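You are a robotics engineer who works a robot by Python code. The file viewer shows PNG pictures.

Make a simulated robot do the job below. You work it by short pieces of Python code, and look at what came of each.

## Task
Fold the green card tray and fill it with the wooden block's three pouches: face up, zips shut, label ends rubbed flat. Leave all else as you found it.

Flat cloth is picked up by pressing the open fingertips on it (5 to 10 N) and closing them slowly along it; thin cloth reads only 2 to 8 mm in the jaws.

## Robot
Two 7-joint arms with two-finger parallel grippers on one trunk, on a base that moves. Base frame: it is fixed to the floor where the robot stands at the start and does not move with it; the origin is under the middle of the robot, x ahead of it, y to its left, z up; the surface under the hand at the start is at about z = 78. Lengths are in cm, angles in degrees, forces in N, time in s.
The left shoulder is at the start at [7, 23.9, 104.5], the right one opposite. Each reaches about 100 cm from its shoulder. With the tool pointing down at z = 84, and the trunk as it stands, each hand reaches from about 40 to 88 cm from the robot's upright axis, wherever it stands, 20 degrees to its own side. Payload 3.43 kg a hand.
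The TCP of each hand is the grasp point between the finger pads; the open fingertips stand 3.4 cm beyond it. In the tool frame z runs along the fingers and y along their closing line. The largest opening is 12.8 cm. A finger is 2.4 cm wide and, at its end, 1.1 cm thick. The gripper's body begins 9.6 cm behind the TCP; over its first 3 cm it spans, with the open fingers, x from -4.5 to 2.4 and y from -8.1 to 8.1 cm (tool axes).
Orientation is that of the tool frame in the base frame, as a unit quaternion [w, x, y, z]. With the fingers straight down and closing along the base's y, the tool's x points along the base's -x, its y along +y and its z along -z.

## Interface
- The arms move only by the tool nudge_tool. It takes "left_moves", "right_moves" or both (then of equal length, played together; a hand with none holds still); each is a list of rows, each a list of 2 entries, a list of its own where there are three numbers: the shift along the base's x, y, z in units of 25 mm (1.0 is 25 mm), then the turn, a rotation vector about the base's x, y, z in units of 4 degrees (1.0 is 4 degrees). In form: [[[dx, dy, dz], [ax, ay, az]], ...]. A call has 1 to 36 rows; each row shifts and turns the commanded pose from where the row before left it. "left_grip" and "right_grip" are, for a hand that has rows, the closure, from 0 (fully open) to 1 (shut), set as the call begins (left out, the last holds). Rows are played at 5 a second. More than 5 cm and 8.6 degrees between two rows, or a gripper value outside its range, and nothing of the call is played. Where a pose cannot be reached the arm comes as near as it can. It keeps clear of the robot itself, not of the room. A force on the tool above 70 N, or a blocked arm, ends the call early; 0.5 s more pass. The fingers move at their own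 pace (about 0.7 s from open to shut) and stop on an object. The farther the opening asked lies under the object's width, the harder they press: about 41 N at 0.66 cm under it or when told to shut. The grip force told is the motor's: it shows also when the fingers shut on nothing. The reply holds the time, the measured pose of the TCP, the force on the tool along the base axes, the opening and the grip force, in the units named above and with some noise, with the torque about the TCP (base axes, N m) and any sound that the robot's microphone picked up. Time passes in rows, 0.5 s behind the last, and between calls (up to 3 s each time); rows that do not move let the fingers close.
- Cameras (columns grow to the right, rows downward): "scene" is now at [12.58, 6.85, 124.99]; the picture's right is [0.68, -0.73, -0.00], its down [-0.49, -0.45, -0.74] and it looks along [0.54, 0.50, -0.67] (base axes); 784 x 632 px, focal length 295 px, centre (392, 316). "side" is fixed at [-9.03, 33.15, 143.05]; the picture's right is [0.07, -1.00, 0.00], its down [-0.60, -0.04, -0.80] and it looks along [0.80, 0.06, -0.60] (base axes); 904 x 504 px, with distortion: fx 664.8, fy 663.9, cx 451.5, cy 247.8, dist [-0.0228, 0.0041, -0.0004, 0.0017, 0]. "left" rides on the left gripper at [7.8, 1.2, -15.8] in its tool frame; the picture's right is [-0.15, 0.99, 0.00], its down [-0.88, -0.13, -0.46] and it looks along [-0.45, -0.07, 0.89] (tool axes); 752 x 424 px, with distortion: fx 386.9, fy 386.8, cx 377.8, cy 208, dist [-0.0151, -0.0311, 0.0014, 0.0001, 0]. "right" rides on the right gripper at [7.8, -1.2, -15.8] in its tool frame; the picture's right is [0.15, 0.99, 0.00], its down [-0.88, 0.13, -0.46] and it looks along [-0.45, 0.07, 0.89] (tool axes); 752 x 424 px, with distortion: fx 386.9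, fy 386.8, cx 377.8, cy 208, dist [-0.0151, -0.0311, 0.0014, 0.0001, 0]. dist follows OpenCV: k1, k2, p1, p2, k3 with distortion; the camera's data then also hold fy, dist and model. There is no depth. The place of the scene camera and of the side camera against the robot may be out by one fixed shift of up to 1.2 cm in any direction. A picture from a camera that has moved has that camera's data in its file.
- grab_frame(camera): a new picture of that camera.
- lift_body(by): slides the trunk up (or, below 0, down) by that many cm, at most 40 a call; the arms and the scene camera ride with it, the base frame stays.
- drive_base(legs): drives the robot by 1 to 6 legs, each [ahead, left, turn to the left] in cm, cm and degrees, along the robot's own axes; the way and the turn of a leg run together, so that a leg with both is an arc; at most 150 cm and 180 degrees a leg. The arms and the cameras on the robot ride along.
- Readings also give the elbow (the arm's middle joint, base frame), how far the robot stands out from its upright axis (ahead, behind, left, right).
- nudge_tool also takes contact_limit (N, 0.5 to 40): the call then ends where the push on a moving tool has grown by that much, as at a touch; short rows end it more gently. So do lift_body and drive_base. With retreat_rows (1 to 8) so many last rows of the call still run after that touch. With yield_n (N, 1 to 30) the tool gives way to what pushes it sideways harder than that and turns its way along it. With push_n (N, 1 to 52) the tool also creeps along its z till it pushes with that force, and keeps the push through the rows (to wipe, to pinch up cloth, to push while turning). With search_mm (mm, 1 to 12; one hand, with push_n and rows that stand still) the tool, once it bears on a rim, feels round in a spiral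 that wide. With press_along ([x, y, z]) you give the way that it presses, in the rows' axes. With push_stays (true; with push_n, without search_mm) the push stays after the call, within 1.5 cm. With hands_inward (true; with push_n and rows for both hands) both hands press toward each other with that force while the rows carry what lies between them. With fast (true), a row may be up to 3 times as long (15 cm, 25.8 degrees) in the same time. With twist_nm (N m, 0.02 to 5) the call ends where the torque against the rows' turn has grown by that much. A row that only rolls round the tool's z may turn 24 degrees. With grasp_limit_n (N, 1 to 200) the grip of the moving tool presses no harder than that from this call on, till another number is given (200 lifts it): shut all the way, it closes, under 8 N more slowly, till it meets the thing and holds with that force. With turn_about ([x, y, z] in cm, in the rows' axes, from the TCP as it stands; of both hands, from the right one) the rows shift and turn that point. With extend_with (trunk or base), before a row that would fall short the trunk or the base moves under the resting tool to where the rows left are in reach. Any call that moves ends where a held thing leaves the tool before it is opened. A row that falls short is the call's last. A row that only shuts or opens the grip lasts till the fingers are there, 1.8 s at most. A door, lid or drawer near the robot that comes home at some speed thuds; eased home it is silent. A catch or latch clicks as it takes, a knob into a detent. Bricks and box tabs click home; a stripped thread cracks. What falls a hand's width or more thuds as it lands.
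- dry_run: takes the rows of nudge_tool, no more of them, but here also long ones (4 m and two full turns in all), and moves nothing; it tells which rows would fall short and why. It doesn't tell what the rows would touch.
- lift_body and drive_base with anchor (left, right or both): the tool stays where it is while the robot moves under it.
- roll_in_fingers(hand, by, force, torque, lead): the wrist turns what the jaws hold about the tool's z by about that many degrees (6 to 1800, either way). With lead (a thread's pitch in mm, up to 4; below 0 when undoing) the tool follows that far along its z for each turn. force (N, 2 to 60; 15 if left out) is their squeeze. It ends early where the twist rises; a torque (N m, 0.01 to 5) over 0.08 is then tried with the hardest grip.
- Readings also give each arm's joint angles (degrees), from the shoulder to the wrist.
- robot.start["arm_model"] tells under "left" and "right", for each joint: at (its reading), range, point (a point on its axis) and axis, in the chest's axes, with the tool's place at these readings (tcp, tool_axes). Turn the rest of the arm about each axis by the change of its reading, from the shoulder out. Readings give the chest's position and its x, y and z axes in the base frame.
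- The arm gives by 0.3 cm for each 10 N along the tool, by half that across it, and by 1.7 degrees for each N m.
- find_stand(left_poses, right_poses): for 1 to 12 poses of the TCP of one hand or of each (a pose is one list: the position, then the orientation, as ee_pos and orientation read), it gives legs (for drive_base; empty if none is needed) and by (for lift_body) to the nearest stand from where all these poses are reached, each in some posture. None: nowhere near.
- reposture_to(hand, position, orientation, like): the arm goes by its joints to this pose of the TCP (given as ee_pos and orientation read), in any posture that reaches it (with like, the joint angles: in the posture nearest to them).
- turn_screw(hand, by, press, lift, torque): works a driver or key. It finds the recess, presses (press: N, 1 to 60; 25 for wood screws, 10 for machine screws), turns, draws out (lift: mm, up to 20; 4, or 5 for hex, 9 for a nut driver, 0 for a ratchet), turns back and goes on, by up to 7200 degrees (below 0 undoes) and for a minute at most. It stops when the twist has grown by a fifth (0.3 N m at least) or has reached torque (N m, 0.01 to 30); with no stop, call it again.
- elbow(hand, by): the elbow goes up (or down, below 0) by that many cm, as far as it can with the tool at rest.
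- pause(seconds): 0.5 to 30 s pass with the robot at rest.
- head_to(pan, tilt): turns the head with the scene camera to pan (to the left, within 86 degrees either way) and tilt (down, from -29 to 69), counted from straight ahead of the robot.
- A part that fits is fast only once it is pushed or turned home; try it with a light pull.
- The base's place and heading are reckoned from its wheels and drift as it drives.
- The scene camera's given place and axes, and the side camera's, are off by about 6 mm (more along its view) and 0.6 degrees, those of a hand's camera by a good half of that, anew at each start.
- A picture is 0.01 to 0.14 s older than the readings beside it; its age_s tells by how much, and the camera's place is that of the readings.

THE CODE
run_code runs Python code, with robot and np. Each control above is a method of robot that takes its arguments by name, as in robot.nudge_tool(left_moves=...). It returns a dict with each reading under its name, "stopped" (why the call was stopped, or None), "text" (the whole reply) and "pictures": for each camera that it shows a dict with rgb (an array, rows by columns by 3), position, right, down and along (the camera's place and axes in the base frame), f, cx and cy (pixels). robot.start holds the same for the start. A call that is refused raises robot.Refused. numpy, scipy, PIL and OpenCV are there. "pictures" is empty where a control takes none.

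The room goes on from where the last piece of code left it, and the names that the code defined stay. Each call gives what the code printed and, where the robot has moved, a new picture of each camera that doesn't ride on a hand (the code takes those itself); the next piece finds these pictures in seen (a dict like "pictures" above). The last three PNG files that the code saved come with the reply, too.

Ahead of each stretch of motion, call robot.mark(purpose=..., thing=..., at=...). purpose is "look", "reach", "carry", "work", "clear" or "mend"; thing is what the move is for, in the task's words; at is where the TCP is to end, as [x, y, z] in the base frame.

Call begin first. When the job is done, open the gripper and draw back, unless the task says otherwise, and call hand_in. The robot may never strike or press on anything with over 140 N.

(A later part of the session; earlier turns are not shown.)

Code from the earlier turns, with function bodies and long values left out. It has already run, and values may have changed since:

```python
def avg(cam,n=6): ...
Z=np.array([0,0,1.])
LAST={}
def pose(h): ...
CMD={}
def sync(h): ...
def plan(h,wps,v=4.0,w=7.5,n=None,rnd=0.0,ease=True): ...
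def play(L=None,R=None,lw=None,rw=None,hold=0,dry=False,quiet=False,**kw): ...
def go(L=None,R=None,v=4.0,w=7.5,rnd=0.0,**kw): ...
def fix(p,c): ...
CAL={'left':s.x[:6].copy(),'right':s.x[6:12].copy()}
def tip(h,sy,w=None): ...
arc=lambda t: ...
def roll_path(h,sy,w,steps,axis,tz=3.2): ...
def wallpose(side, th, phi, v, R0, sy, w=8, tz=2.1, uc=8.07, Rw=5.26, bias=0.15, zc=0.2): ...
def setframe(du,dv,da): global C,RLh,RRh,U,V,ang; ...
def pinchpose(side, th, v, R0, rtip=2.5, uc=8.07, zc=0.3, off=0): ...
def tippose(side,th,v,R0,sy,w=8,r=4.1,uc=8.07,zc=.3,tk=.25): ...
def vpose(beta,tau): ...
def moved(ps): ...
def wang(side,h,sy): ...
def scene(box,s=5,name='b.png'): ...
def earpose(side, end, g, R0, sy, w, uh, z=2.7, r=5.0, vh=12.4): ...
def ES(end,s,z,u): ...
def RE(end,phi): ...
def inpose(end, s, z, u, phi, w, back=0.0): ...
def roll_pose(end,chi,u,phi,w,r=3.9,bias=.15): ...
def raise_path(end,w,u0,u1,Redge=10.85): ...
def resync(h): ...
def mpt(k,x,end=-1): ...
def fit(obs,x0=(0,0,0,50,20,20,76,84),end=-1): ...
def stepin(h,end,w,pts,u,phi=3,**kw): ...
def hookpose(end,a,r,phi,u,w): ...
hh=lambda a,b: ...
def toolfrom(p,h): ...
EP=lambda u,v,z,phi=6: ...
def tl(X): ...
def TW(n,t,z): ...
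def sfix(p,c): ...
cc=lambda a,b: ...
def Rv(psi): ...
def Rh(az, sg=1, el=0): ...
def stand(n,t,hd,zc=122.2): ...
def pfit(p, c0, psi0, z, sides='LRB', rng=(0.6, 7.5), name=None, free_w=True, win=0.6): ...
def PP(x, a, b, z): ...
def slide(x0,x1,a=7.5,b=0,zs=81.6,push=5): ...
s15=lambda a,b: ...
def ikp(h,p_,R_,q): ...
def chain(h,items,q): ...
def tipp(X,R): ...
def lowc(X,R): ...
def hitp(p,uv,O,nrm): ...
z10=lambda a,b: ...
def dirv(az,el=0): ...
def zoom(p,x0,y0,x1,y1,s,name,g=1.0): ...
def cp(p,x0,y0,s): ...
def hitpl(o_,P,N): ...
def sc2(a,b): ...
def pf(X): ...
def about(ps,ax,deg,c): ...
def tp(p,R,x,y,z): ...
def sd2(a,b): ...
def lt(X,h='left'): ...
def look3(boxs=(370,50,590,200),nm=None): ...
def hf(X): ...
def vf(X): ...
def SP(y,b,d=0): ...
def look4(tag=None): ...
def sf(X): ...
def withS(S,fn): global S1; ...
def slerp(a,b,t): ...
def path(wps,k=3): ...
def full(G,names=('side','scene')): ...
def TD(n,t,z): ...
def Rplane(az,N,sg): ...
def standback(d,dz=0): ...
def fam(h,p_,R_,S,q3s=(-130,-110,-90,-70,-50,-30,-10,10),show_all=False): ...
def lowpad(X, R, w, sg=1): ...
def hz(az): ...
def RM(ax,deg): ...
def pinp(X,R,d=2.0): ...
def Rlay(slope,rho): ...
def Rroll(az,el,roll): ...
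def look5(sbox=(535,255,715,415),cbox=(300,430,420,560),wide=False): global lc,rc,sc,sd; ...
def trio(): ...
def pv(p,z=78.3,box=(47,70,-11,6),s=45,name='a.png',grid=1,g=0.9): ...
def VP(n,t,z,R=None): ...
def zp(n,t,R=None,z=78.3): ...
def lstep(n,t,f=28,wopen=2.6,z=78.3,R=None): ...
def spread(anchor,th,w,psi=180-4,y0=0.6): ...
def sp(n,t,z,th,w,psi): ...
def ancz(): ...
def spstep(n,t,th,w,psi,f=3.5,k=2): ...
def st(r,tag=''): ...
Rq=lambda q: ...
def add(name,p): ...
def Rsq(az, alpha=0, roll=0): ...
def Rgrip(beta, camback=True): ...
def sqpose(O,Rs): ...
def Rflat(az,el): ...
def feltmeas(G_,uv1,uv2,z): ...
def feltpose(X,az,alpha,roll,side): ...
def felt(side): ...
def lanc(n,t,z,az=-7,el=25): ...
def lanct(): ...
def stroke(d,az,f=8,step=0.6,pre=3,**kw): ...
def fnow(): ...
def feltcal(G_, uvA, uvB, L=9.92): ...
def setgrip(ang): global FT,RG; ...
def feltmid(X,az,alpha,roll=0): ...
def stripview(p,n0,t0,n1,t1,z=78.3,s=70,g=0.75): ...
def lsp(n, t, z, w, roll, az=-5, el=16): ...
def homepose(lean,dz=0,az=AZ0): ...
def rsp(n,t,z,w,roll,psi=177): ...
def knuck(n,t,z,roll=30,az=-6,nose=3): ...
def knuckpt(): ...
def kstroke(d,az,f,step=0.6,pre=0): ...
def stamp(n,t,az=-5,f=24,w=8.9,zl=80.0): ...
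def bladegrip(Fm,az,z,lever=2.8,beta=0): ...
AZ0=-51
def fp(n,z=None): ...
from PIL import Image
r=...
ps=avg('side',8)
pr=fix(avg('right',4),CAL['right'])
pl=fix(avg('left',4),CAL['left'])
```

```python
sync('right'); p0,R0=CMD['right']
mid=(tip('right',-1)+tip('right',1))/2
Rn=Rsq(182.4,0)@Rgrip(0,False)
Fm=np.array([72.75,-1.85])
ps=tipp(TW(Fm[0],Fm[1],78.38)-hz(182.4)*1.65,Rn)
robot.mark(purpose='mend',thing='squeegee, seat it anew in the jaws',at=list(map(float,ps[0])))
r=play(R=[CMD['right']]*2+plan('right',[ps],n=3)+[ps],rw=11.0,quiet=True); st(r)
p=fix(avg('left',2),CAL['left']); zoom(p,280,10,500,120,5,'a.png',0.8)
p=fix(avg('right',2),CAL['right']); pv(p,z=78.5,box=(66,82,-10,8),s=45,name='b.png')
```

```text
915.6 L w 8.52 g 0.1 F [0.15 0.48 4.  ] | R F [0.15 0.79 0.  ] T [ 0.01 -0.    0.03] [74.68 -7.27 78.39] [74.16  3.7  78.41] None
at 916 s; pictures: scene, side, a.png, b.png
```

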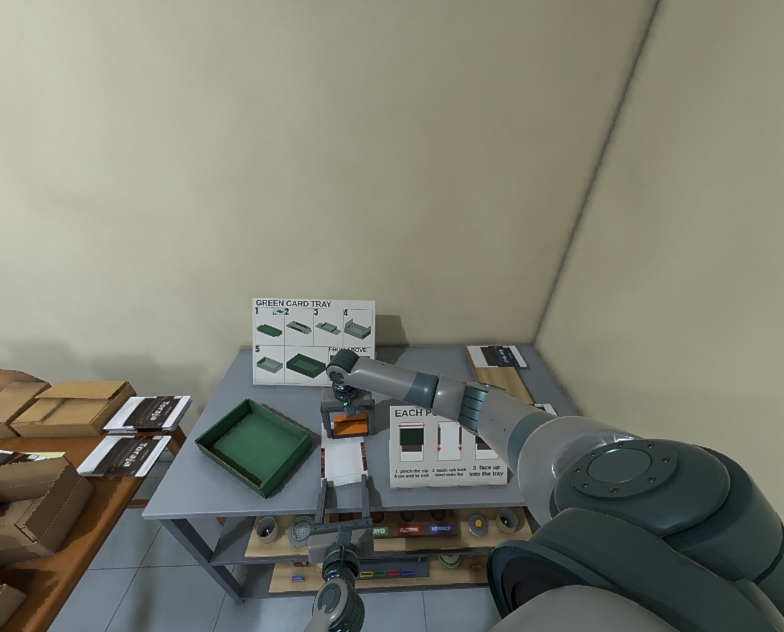

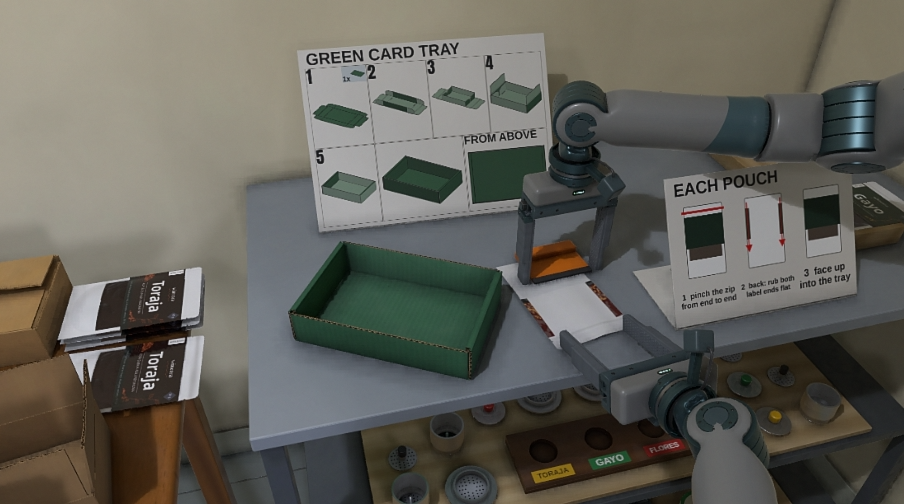

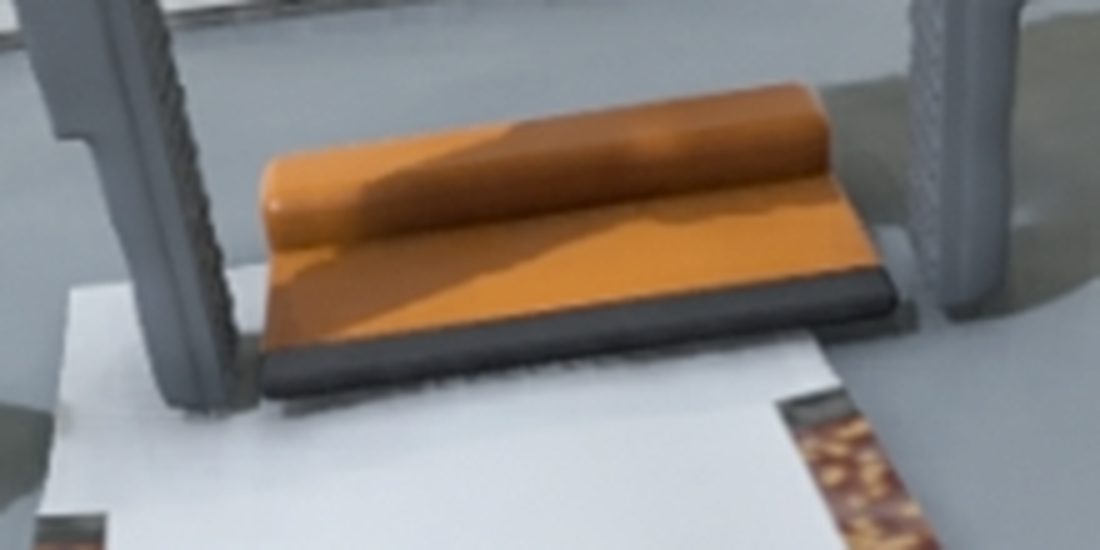

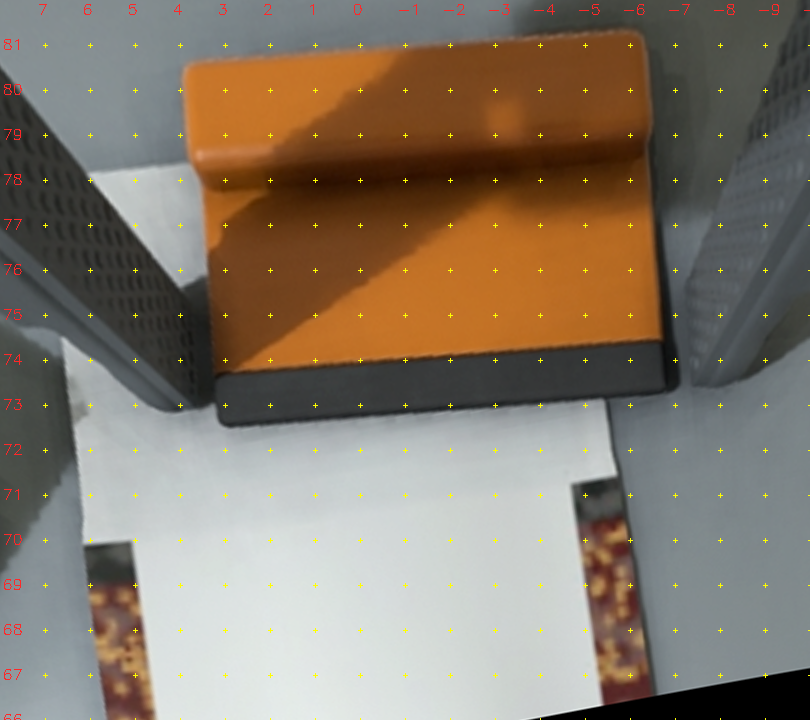

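```python
Rn=Rsq(184.0,0)@Rgrip(0,False)
Fm=np.array([72.9,-1.75])
ps=tipp(TW(Fm[0],Fm[1],78.46)-hz(184)*1.7,Rn)
robot.mark(purpose='mend',thing='squeegee, seat it anew in the jaws',at=list(map(float,ps[0])))
r=play(R=[ps]*2,quiet=True); 
r=play(R=[ps]*3,rw=0,grasp_limit_n=200,quiet=True); st(r); print(r['right_gripper_width'],r['right_grip_force'])
p=fix(avg('left',2),CAL['left']); zoom(p,280,10,500,120,5,'a.png',0.8)
p=fix(avg('right',2),CAL['right']); pv(p,z=78.7,box=(66,82,-10,8),s=45,name='b.png')
```

```text
917.3 L w 8.52 g 0.0 F [ 0.38 -0.12  3.6 ] | R F [0.16 0.16 0.6 ] T [-0.02 -0.06 -0.02] [74.96 -6.62 78.28] [74.25  3.26 78.3 ] None
9.91 41.1
at 918 s; pictures: scene, side, a.png, b.png
```

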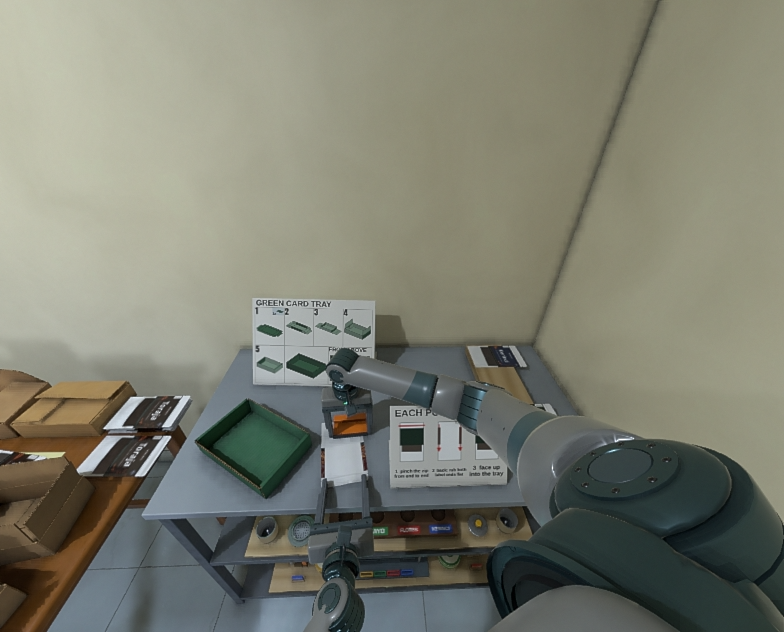

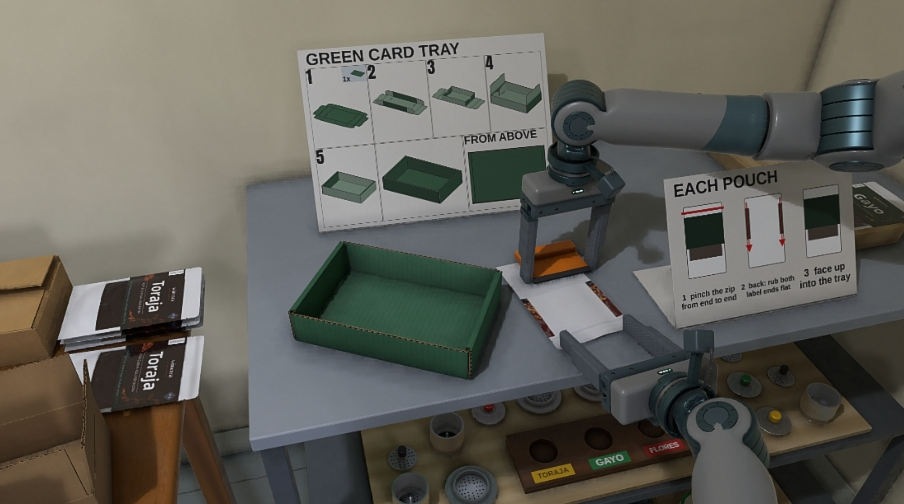

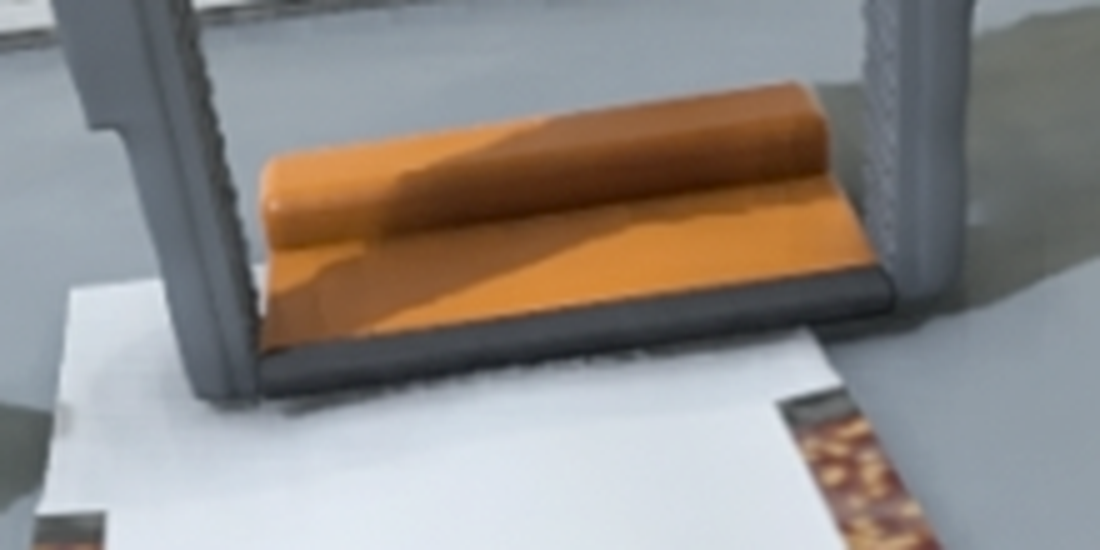

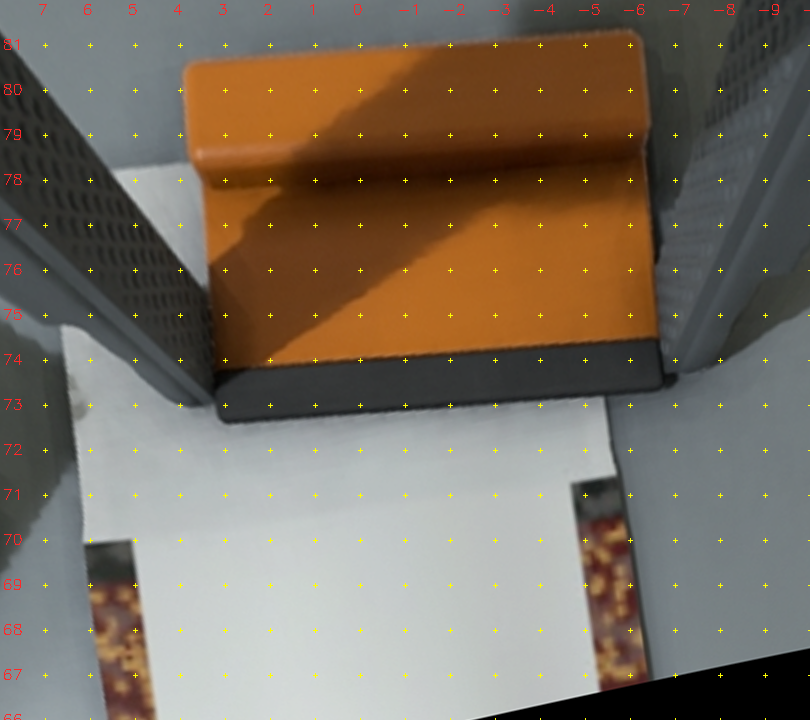

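```python
RG=Rgrip(0,False); FT=np.array([1.65,0.0,3.4])
sync('right'); p0,R0=CMD['right']
AZs=7.1
tgt=feltpose(TW(60.9,5.1,78.55),180+AZs,10,2.0,-1)
up1=(p0+Z*1.6,R0); up2=(tgt[0]+Z*1.4+hz(AZs)*0.8,tgt[1])
camR=tgt[0]+tgt[1]@np.array([7.8,-1.2,-15.8]); pL,RL=pose('left'); camL=pL+RL@np.array([7.8,1.2,-15.8]); print(tl(camR),tl(camL),np.linalg.norm(camR-camL))
robot.mark(purpose='reach',thing='label end, rub it flat',at=list(map(float,tgt[0])))
r=go(R=[up1,up2,(tgt[0]+Z*0.3,tgt[1])],v=2.5,rnd=1.0,hold=1,quiet=True); st(r); print(felt(-1),felt(1))
p=fix(avg('left',2),CAL['left']); zoom(p,230,40,530,240,4,'a.png',0.8)
```

```text
[52.26 -1.54 96.59] [44.41 -3.45 92.33] 9.135082563890904
 919.5 L w 8.51 g 0.1 F [0.18 0.57 3.4 ] | R F [ 0.5   0.26 -1.3 ] T [-0.03 -0.01  0.01] [63.76 -4.76 79.63] [62.54  5.07 79.25] None
[60.93  4.85 78.97] [62.15 -4.97 79.35]
at 920 s; pictures: scene, side, a.png
```

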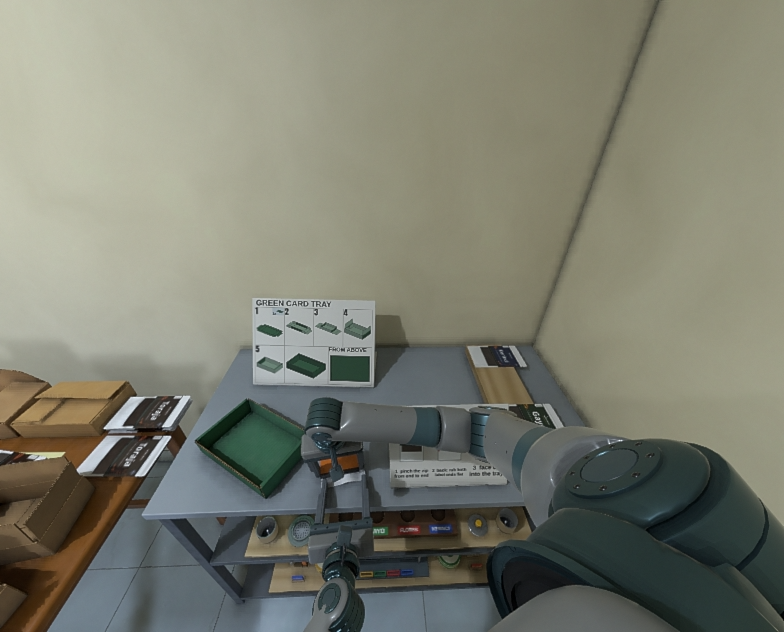

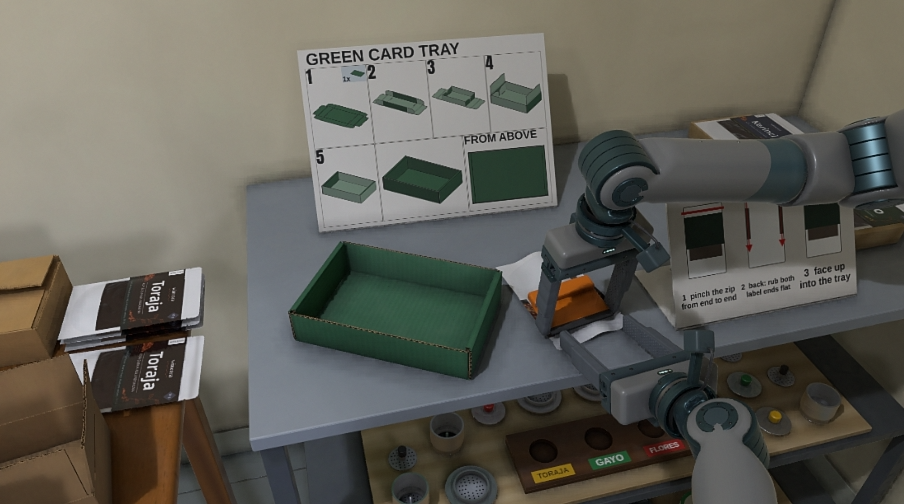

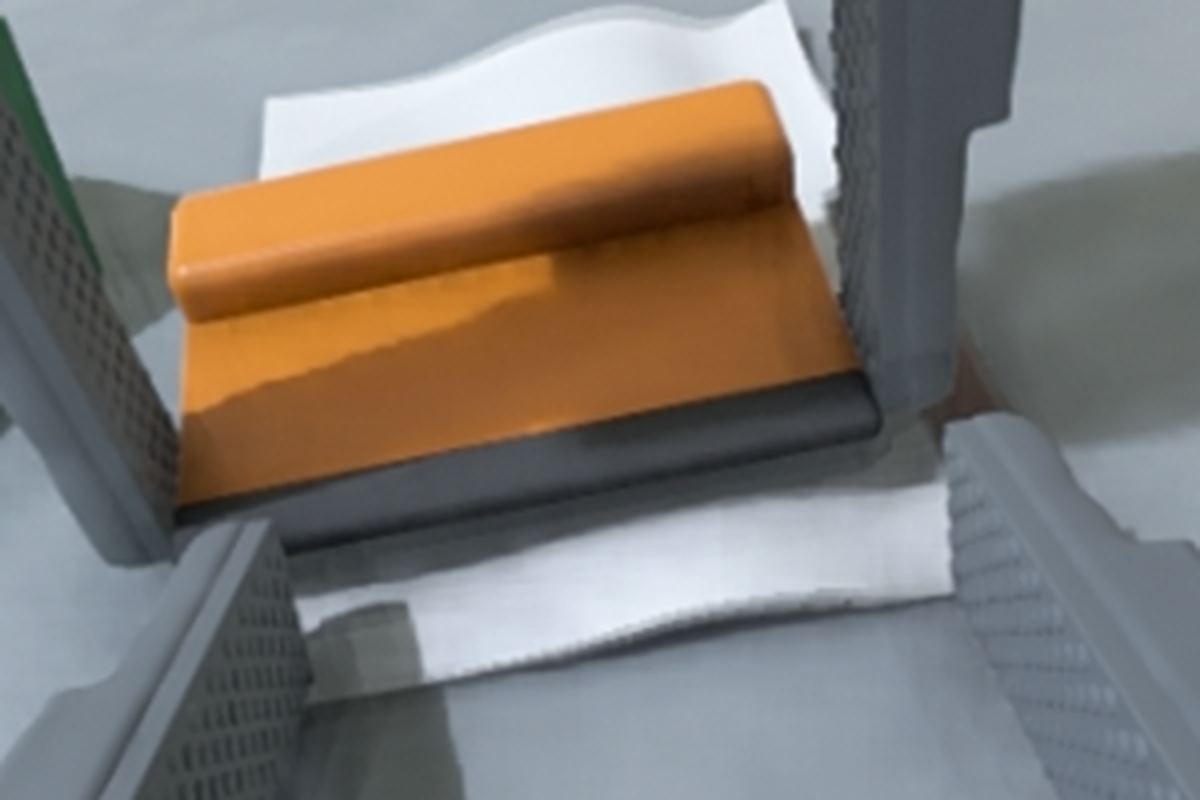

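```python
p0,R0=CMD['right']; CMD['right']=(p0,R0)
d=11.0;k=18
pa=p0+TD(0,0.25,-0.4)
ps=[(pa,R0)]*4+[(pa+hz(AZs)*d*(i+1)/k,R0) for i in range(k)]
robot.mark(purpose='work',thing='label end, rub it flat',at=list(map(float,ps[-1][0])))
r=play(R=ps,push_n=18,press_along=[0,0,-1],quiet=True); st(r); print(felt(-1),felt(1),lanct())
pl=fix(avg('left',2),CAL['left']); pr=fix(avg('right',2),CAL['right'])
zoom(pl,230,40,530,240,4,'a.png',0.8); pv(pl,z=78.3,box=(56,80,-10,10),s=40,name='b.png'); pv(pr,z=78.3,box=(60,78,-10,10),s=45,name='c.png')
```

```text
925.7 L w 8.54 g 0.5 F [-0.79  0.15  1.  ] | R F [-1.87  0.71 15.5 ] T [0.71 0.28 0.09] [74.62 -2.61 78.4 ] [73.37  7.22 78.31] None
[71.75  7.01 78.04] [73.01 -2.81 78.13] (array([59.69,  3.13, 78.04]), array([60.23, -5.39, 78.03]))
at 926 s; pictures: scene, side, a.png, b.png, c.png
```

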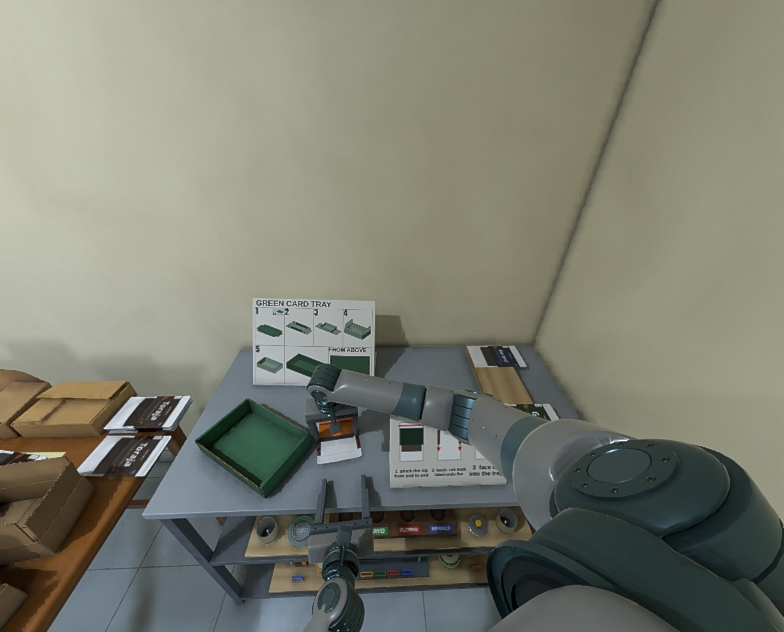

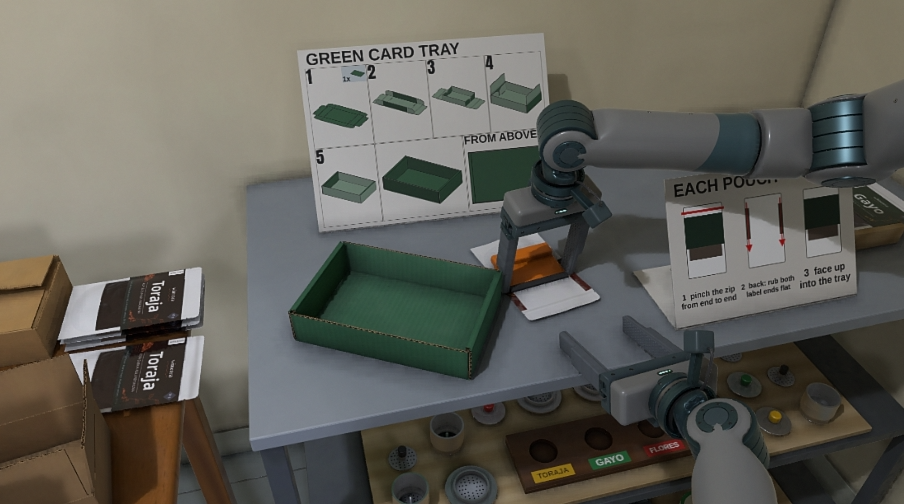

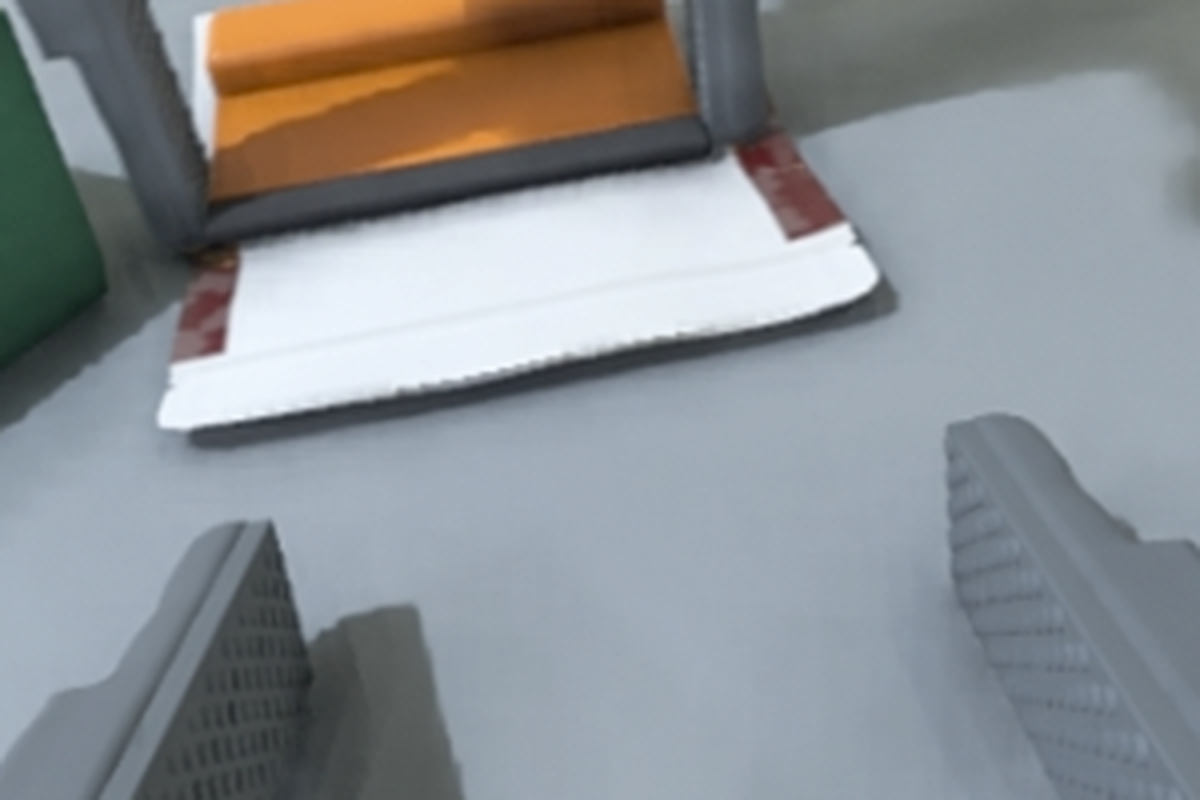

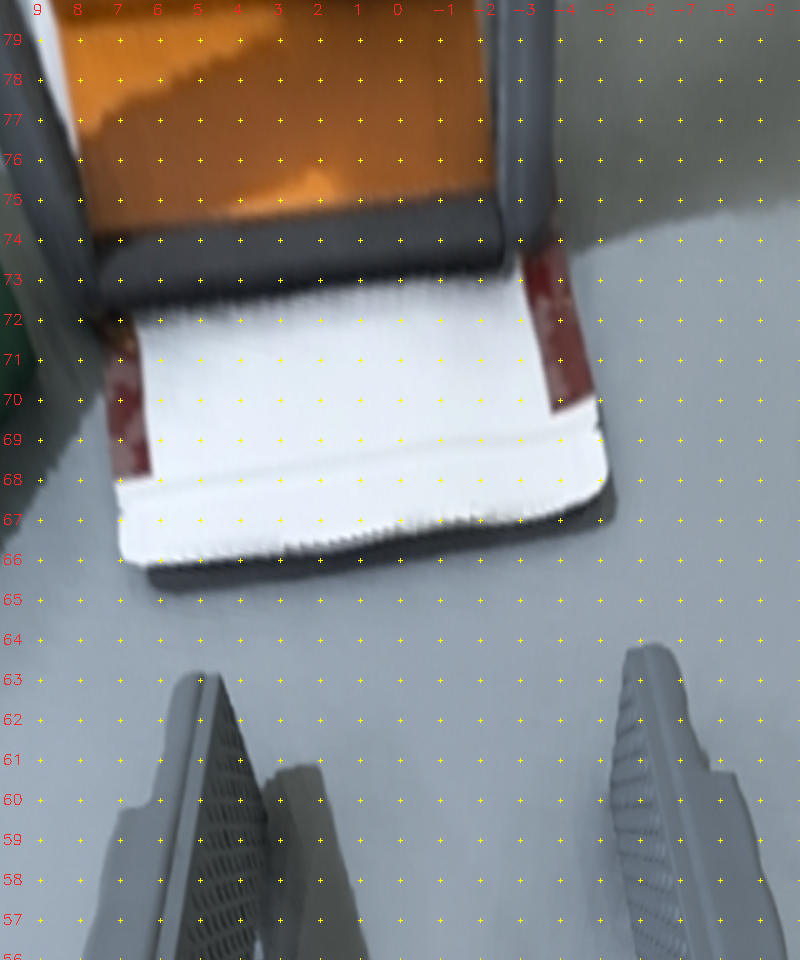

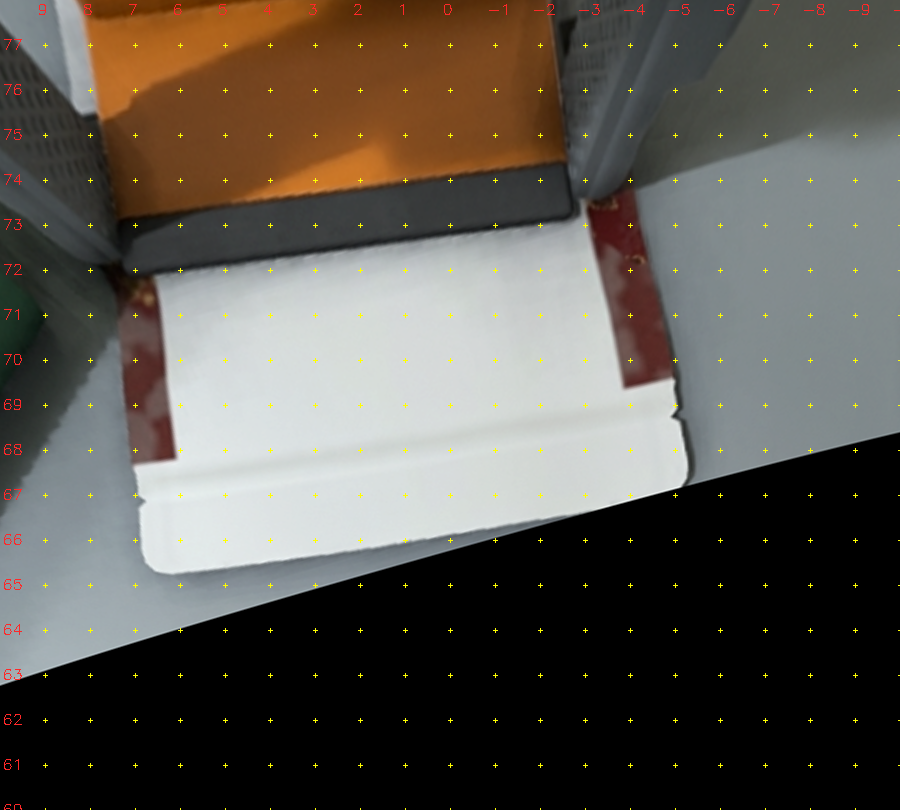

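```python
sync('right'); sync('left'); p0,R0=CMD['right']
G0=Rgrip(0,False)
def home2(lean,dz): 
    R_=Rsq(AZ0,lean)@G0; return (TW(91.8,-21.6,78.05+dz)-R_@FT,R_)
wr=[(p0+Z*2.8+TD(0,-0.4,0),R0),tipp(TW(74,-1,87),Rsq(-160,15)@G0),tipp(TW(79,-4,87),Rsq(-110,8)@G0),tipp(TW(86,-14,84),Rsq(-60,8)@G0),home2(4,1.2)]
print(AZ0); q=np.array(LAST['right_joint angles']); chain('right',path([CMD['right']]+wr,2),q)
PR=plan('right',wr,v=3.5,w=8,rnd=1.5); print(len(PR)); play(R=PR,dry=True)
```

```text
-51
0.1      [ 39.  31. -50.  88.  39. -91.  67.] e 0.00 mg 23 elbow [ 58. -30. 106.] wrist [ 69.   2. 106.]
0.2      [ 40.  32. -50.  90.  40. -93.  67.] e 0.00 mg 21 elbow [ 59. -30. 106.] wrist [ 69.   2. 108.]
1.1      [ 40.  36. -50.  97.  41. -93.  64.] e 0.00 mg 21 elbow [ 59. -33. 108.] wrist [ 68.  -1. 110.]
1.2      [ 40.  41. -50. 104.  42. -93.  60.] e 0.00 mg 21 elbow [ 60. -36. 109.] wrist [ 67.  -3. 113.]
2.1      [ 43.  44. -51.  98.  52. -87.  30.] e 0.00 mg 27 elbow [ 61. -38. 112.] wrist [ 72.  -6. 113.]
2.2      [ 47.  45. -53.  89.  62. -85.  -2.] e 0.00 mg 29 elbow [ 62. -38. 114.] wrist [ 78.  -8. 114.]
3.1      [ 48.  49. -53.  80.  68. -82. -37.] e 0.00 mg 32 elbow [ 63. -40. 115.] wrist [ 83. -13. 112.]
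3.2      [ 50.  49. -54.  68.  73. -81. -74.] e 0.00 mg 33 elbow [ 63. -40. 116.] wrist [ 88. -17. 111.]
4.1      [ 50.  48. -55.  60.  73. -79. -84.] e 0.00 mg 35 elbow [ 63. -39. 116.] wrist [ 90. -20. 109.]
4.2      [ 51.  46. -56.  51.  72. -77. -96.] e 0.00 mg 37 elbow [ 63. -37. 115.] wrist [ 92. -22. 106.]
19
every row is in reach
at 926 s; pictures: scene, side
```

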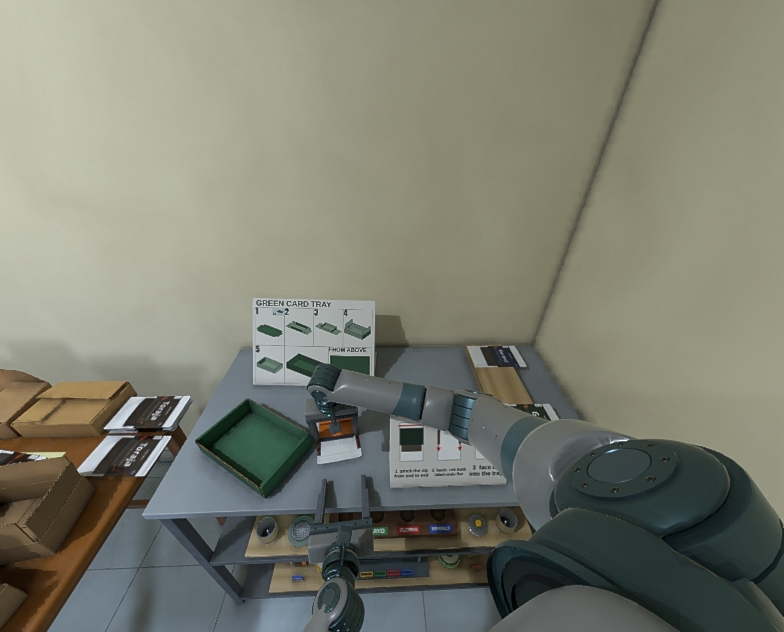

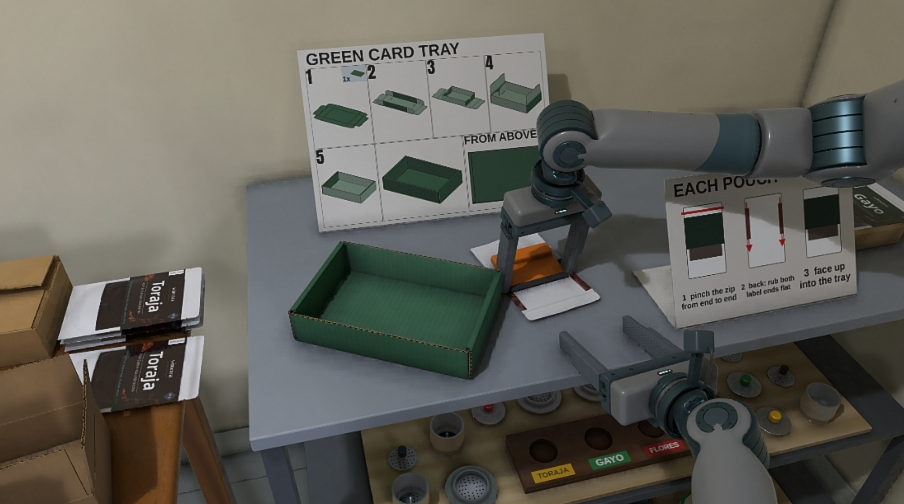

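```python
Lh=lanc(69.0,1.4,80.3,az=6,el=26)
PL=[CMD['left']]*8+plan('left',[(CMD['left'][0]+Z*2.0,CMD['left'][1]),Lh],n=len(PR)-8,rnd=1.0)
robot.mark(purpose='carry',thing='squeegee, back to its place',at=list(map(float,wr[-1][0])))
r=play(L=PL,R=PR,lw=6.5,quiet=True); st(r); print(felt(-1),felt(1),lanct(),r['right_gripper_width'])
pl=fix(avg('left',2),CAL['left']); pv(pl,z=78.3,box=(60,88,-10,12),s=36,name='b.png')
pr=fix(avg('right',1),CAL['right']); Image.fromarray(pr['rgb']).save('a.png')
```

```text
930.8 L w 6.58 g 0.0 F [ 0.63  0.01 -0.1 ] | R F [-0.11  1.3  -0.2 ] T [ 0.    0.   -0.02] [ 94.96 -17.34  78.35] [ 87.26 -23.58  78.09] None
[ 88.31 -24.85  77.97] [ 96.   -18.62  78.23] (array([68.82,  4.78, 80.17]), array([69.5 , -1.76, 80.18])) 9.91
at 931 s; pictures: scene, side, b.png, a.png
```

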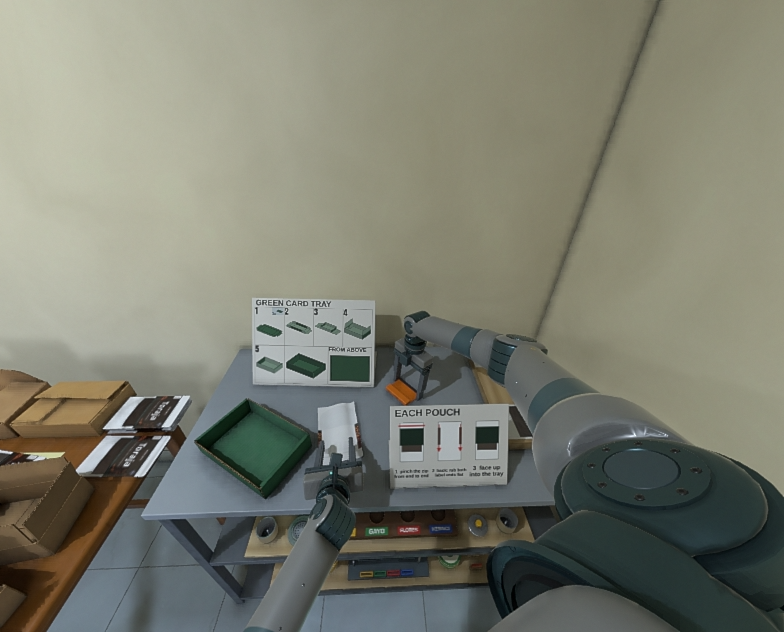

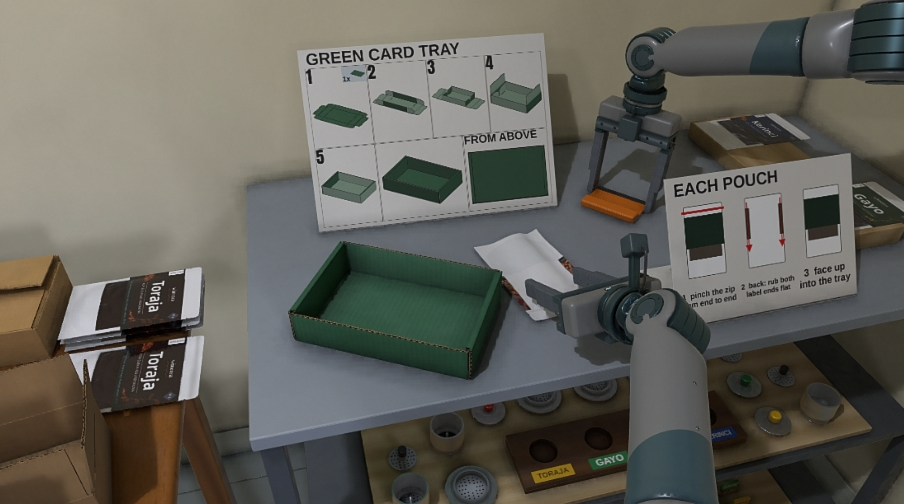

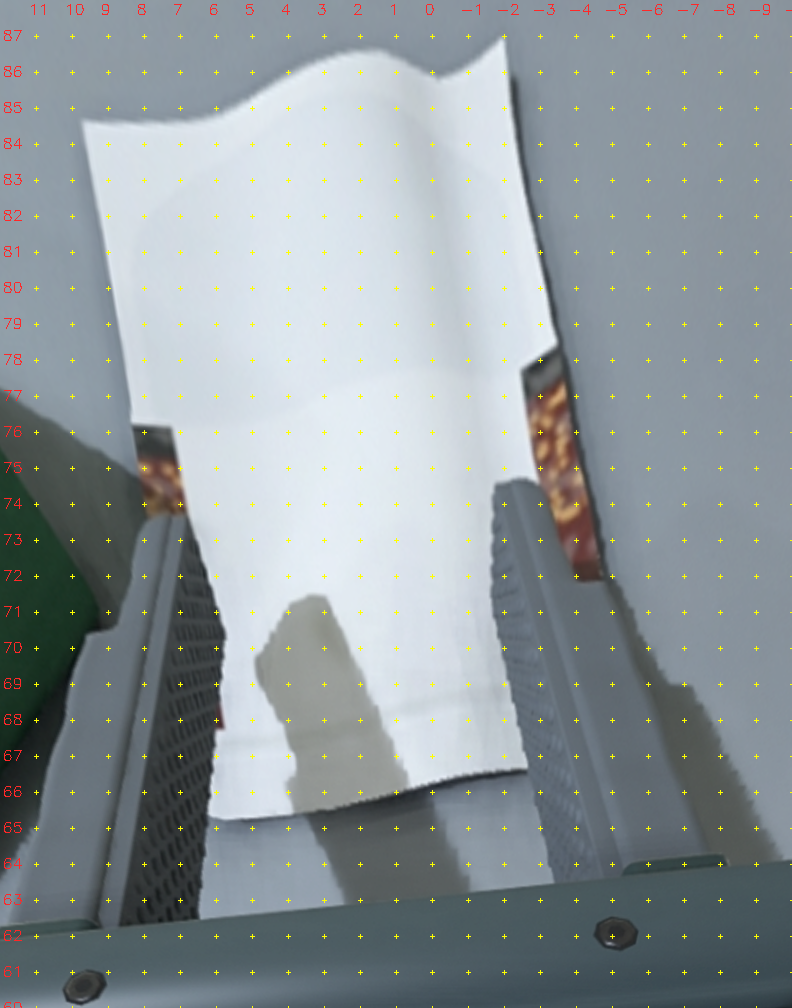

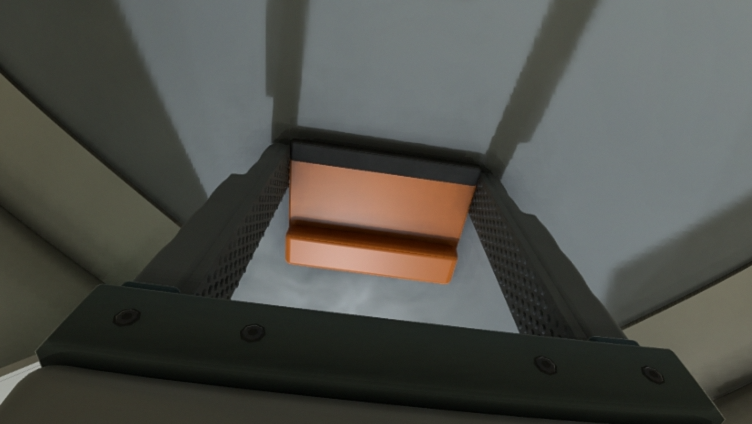

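```python
p0,R0=CMD['right']
robot.mark(purpose='carry',thing='squeegee, back to its place',at=list(map(float,p0-Z*1.2)))
r=play(R=[(p0-Z*0.25*(i+1),R0) for i in range(6)],contact_limit=3,quiet=True); st(r); print(felt(-1),felt(1))
```

```text
931.8 L w 6.58 g 0.0 F [-0.41  0.03  0.9 ] | R F [1.17 0.04 0.1 ] T [-0.03  0.02  0.02] [ 94.89 -17.33  78.34] [ 87.17 -23.53  78.09] stopped in row 3 (right hand): the force on the tool changed
[ 88.21 -24.81  77.96] [ 95.92 -18.62  78.21]
at 932 s; pictures: scene, side
```

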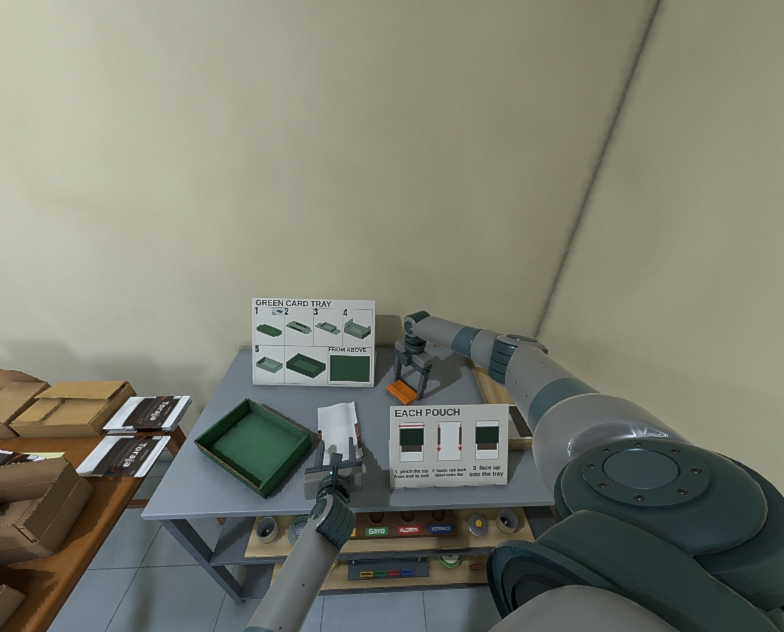

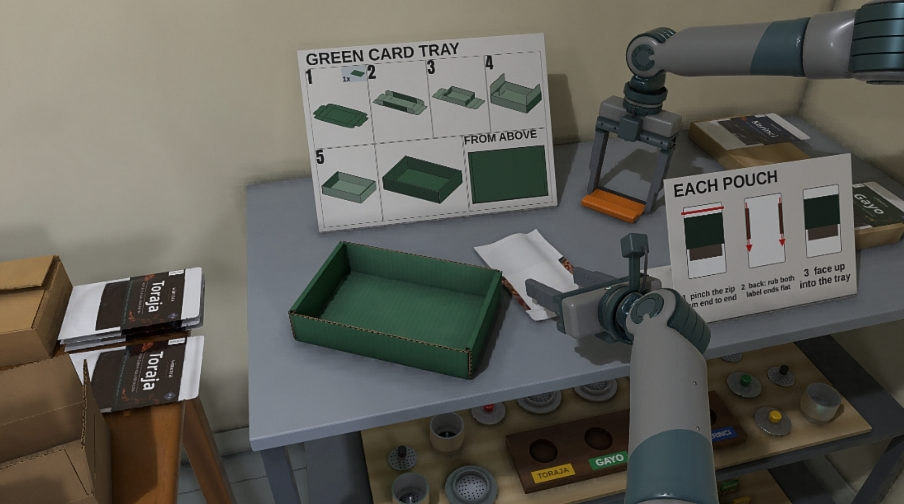

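```python
sync('right'); p0,R0=CMD['right']
La=lanc(69.1,1.4,78.9,az=8,el=26)
robot.mark(purpose='clear',thing='squeegee, let go',at=list(map(float,p0+Z*7)))
PRr=[CMD['right']]*2+plan('right',[(p0+Z*7,R0)],v=2.5)
r=play(R=PRr,L=plan('left',[La],n=len(PRr)),rw=11.6,quiet=True); st(r); print(lanct())
Lb=lanc(55.8,-1.8,78.9,az=-0.5,el=26)
robot.mark(purpose='carry',thing='Flores pouch, draw it to the table edge',at=list(map(float,Lb[0])))
r=play(L=[La]*3+plan('left',[Lb],v=1.3),push_n=4,press_along=[0,0,-1],quiet=True); st(r); print(lanct())
pl=fix(avg('left',2),CAL['left']); pv(pl,z=78.3,box=(48,76,-12,10),s=36,name='b.png')
```

```text
933.5 L w 6.58 g 0.1 F [-0.69 -0.51 -0.1 ] | R F [0.21 0.67 0.6 ] T [-0.05  0.01 -0.04] [ 95.42 -16.84  85.59] [ 86.36 -24.12  85.3 ] None
(array([68.93,  4.72, 78.73]), array([69.8 , -1.8 , 78.73]))
 936.9 L w 6.46 g 0.1 F [ 1.53 -1.12  3.3 ] | R F [0.28 0.22 0.7 ] T [-0.01  0.    0.02] [ 95.4  -16.86  85.58] [ 86.35 -24.13  85.29] None
(array([56.11,  1.52, 78.16]), array([56.05, -4.94, 78.15]))
at 938 s; pictures: scene, side, b.png
```

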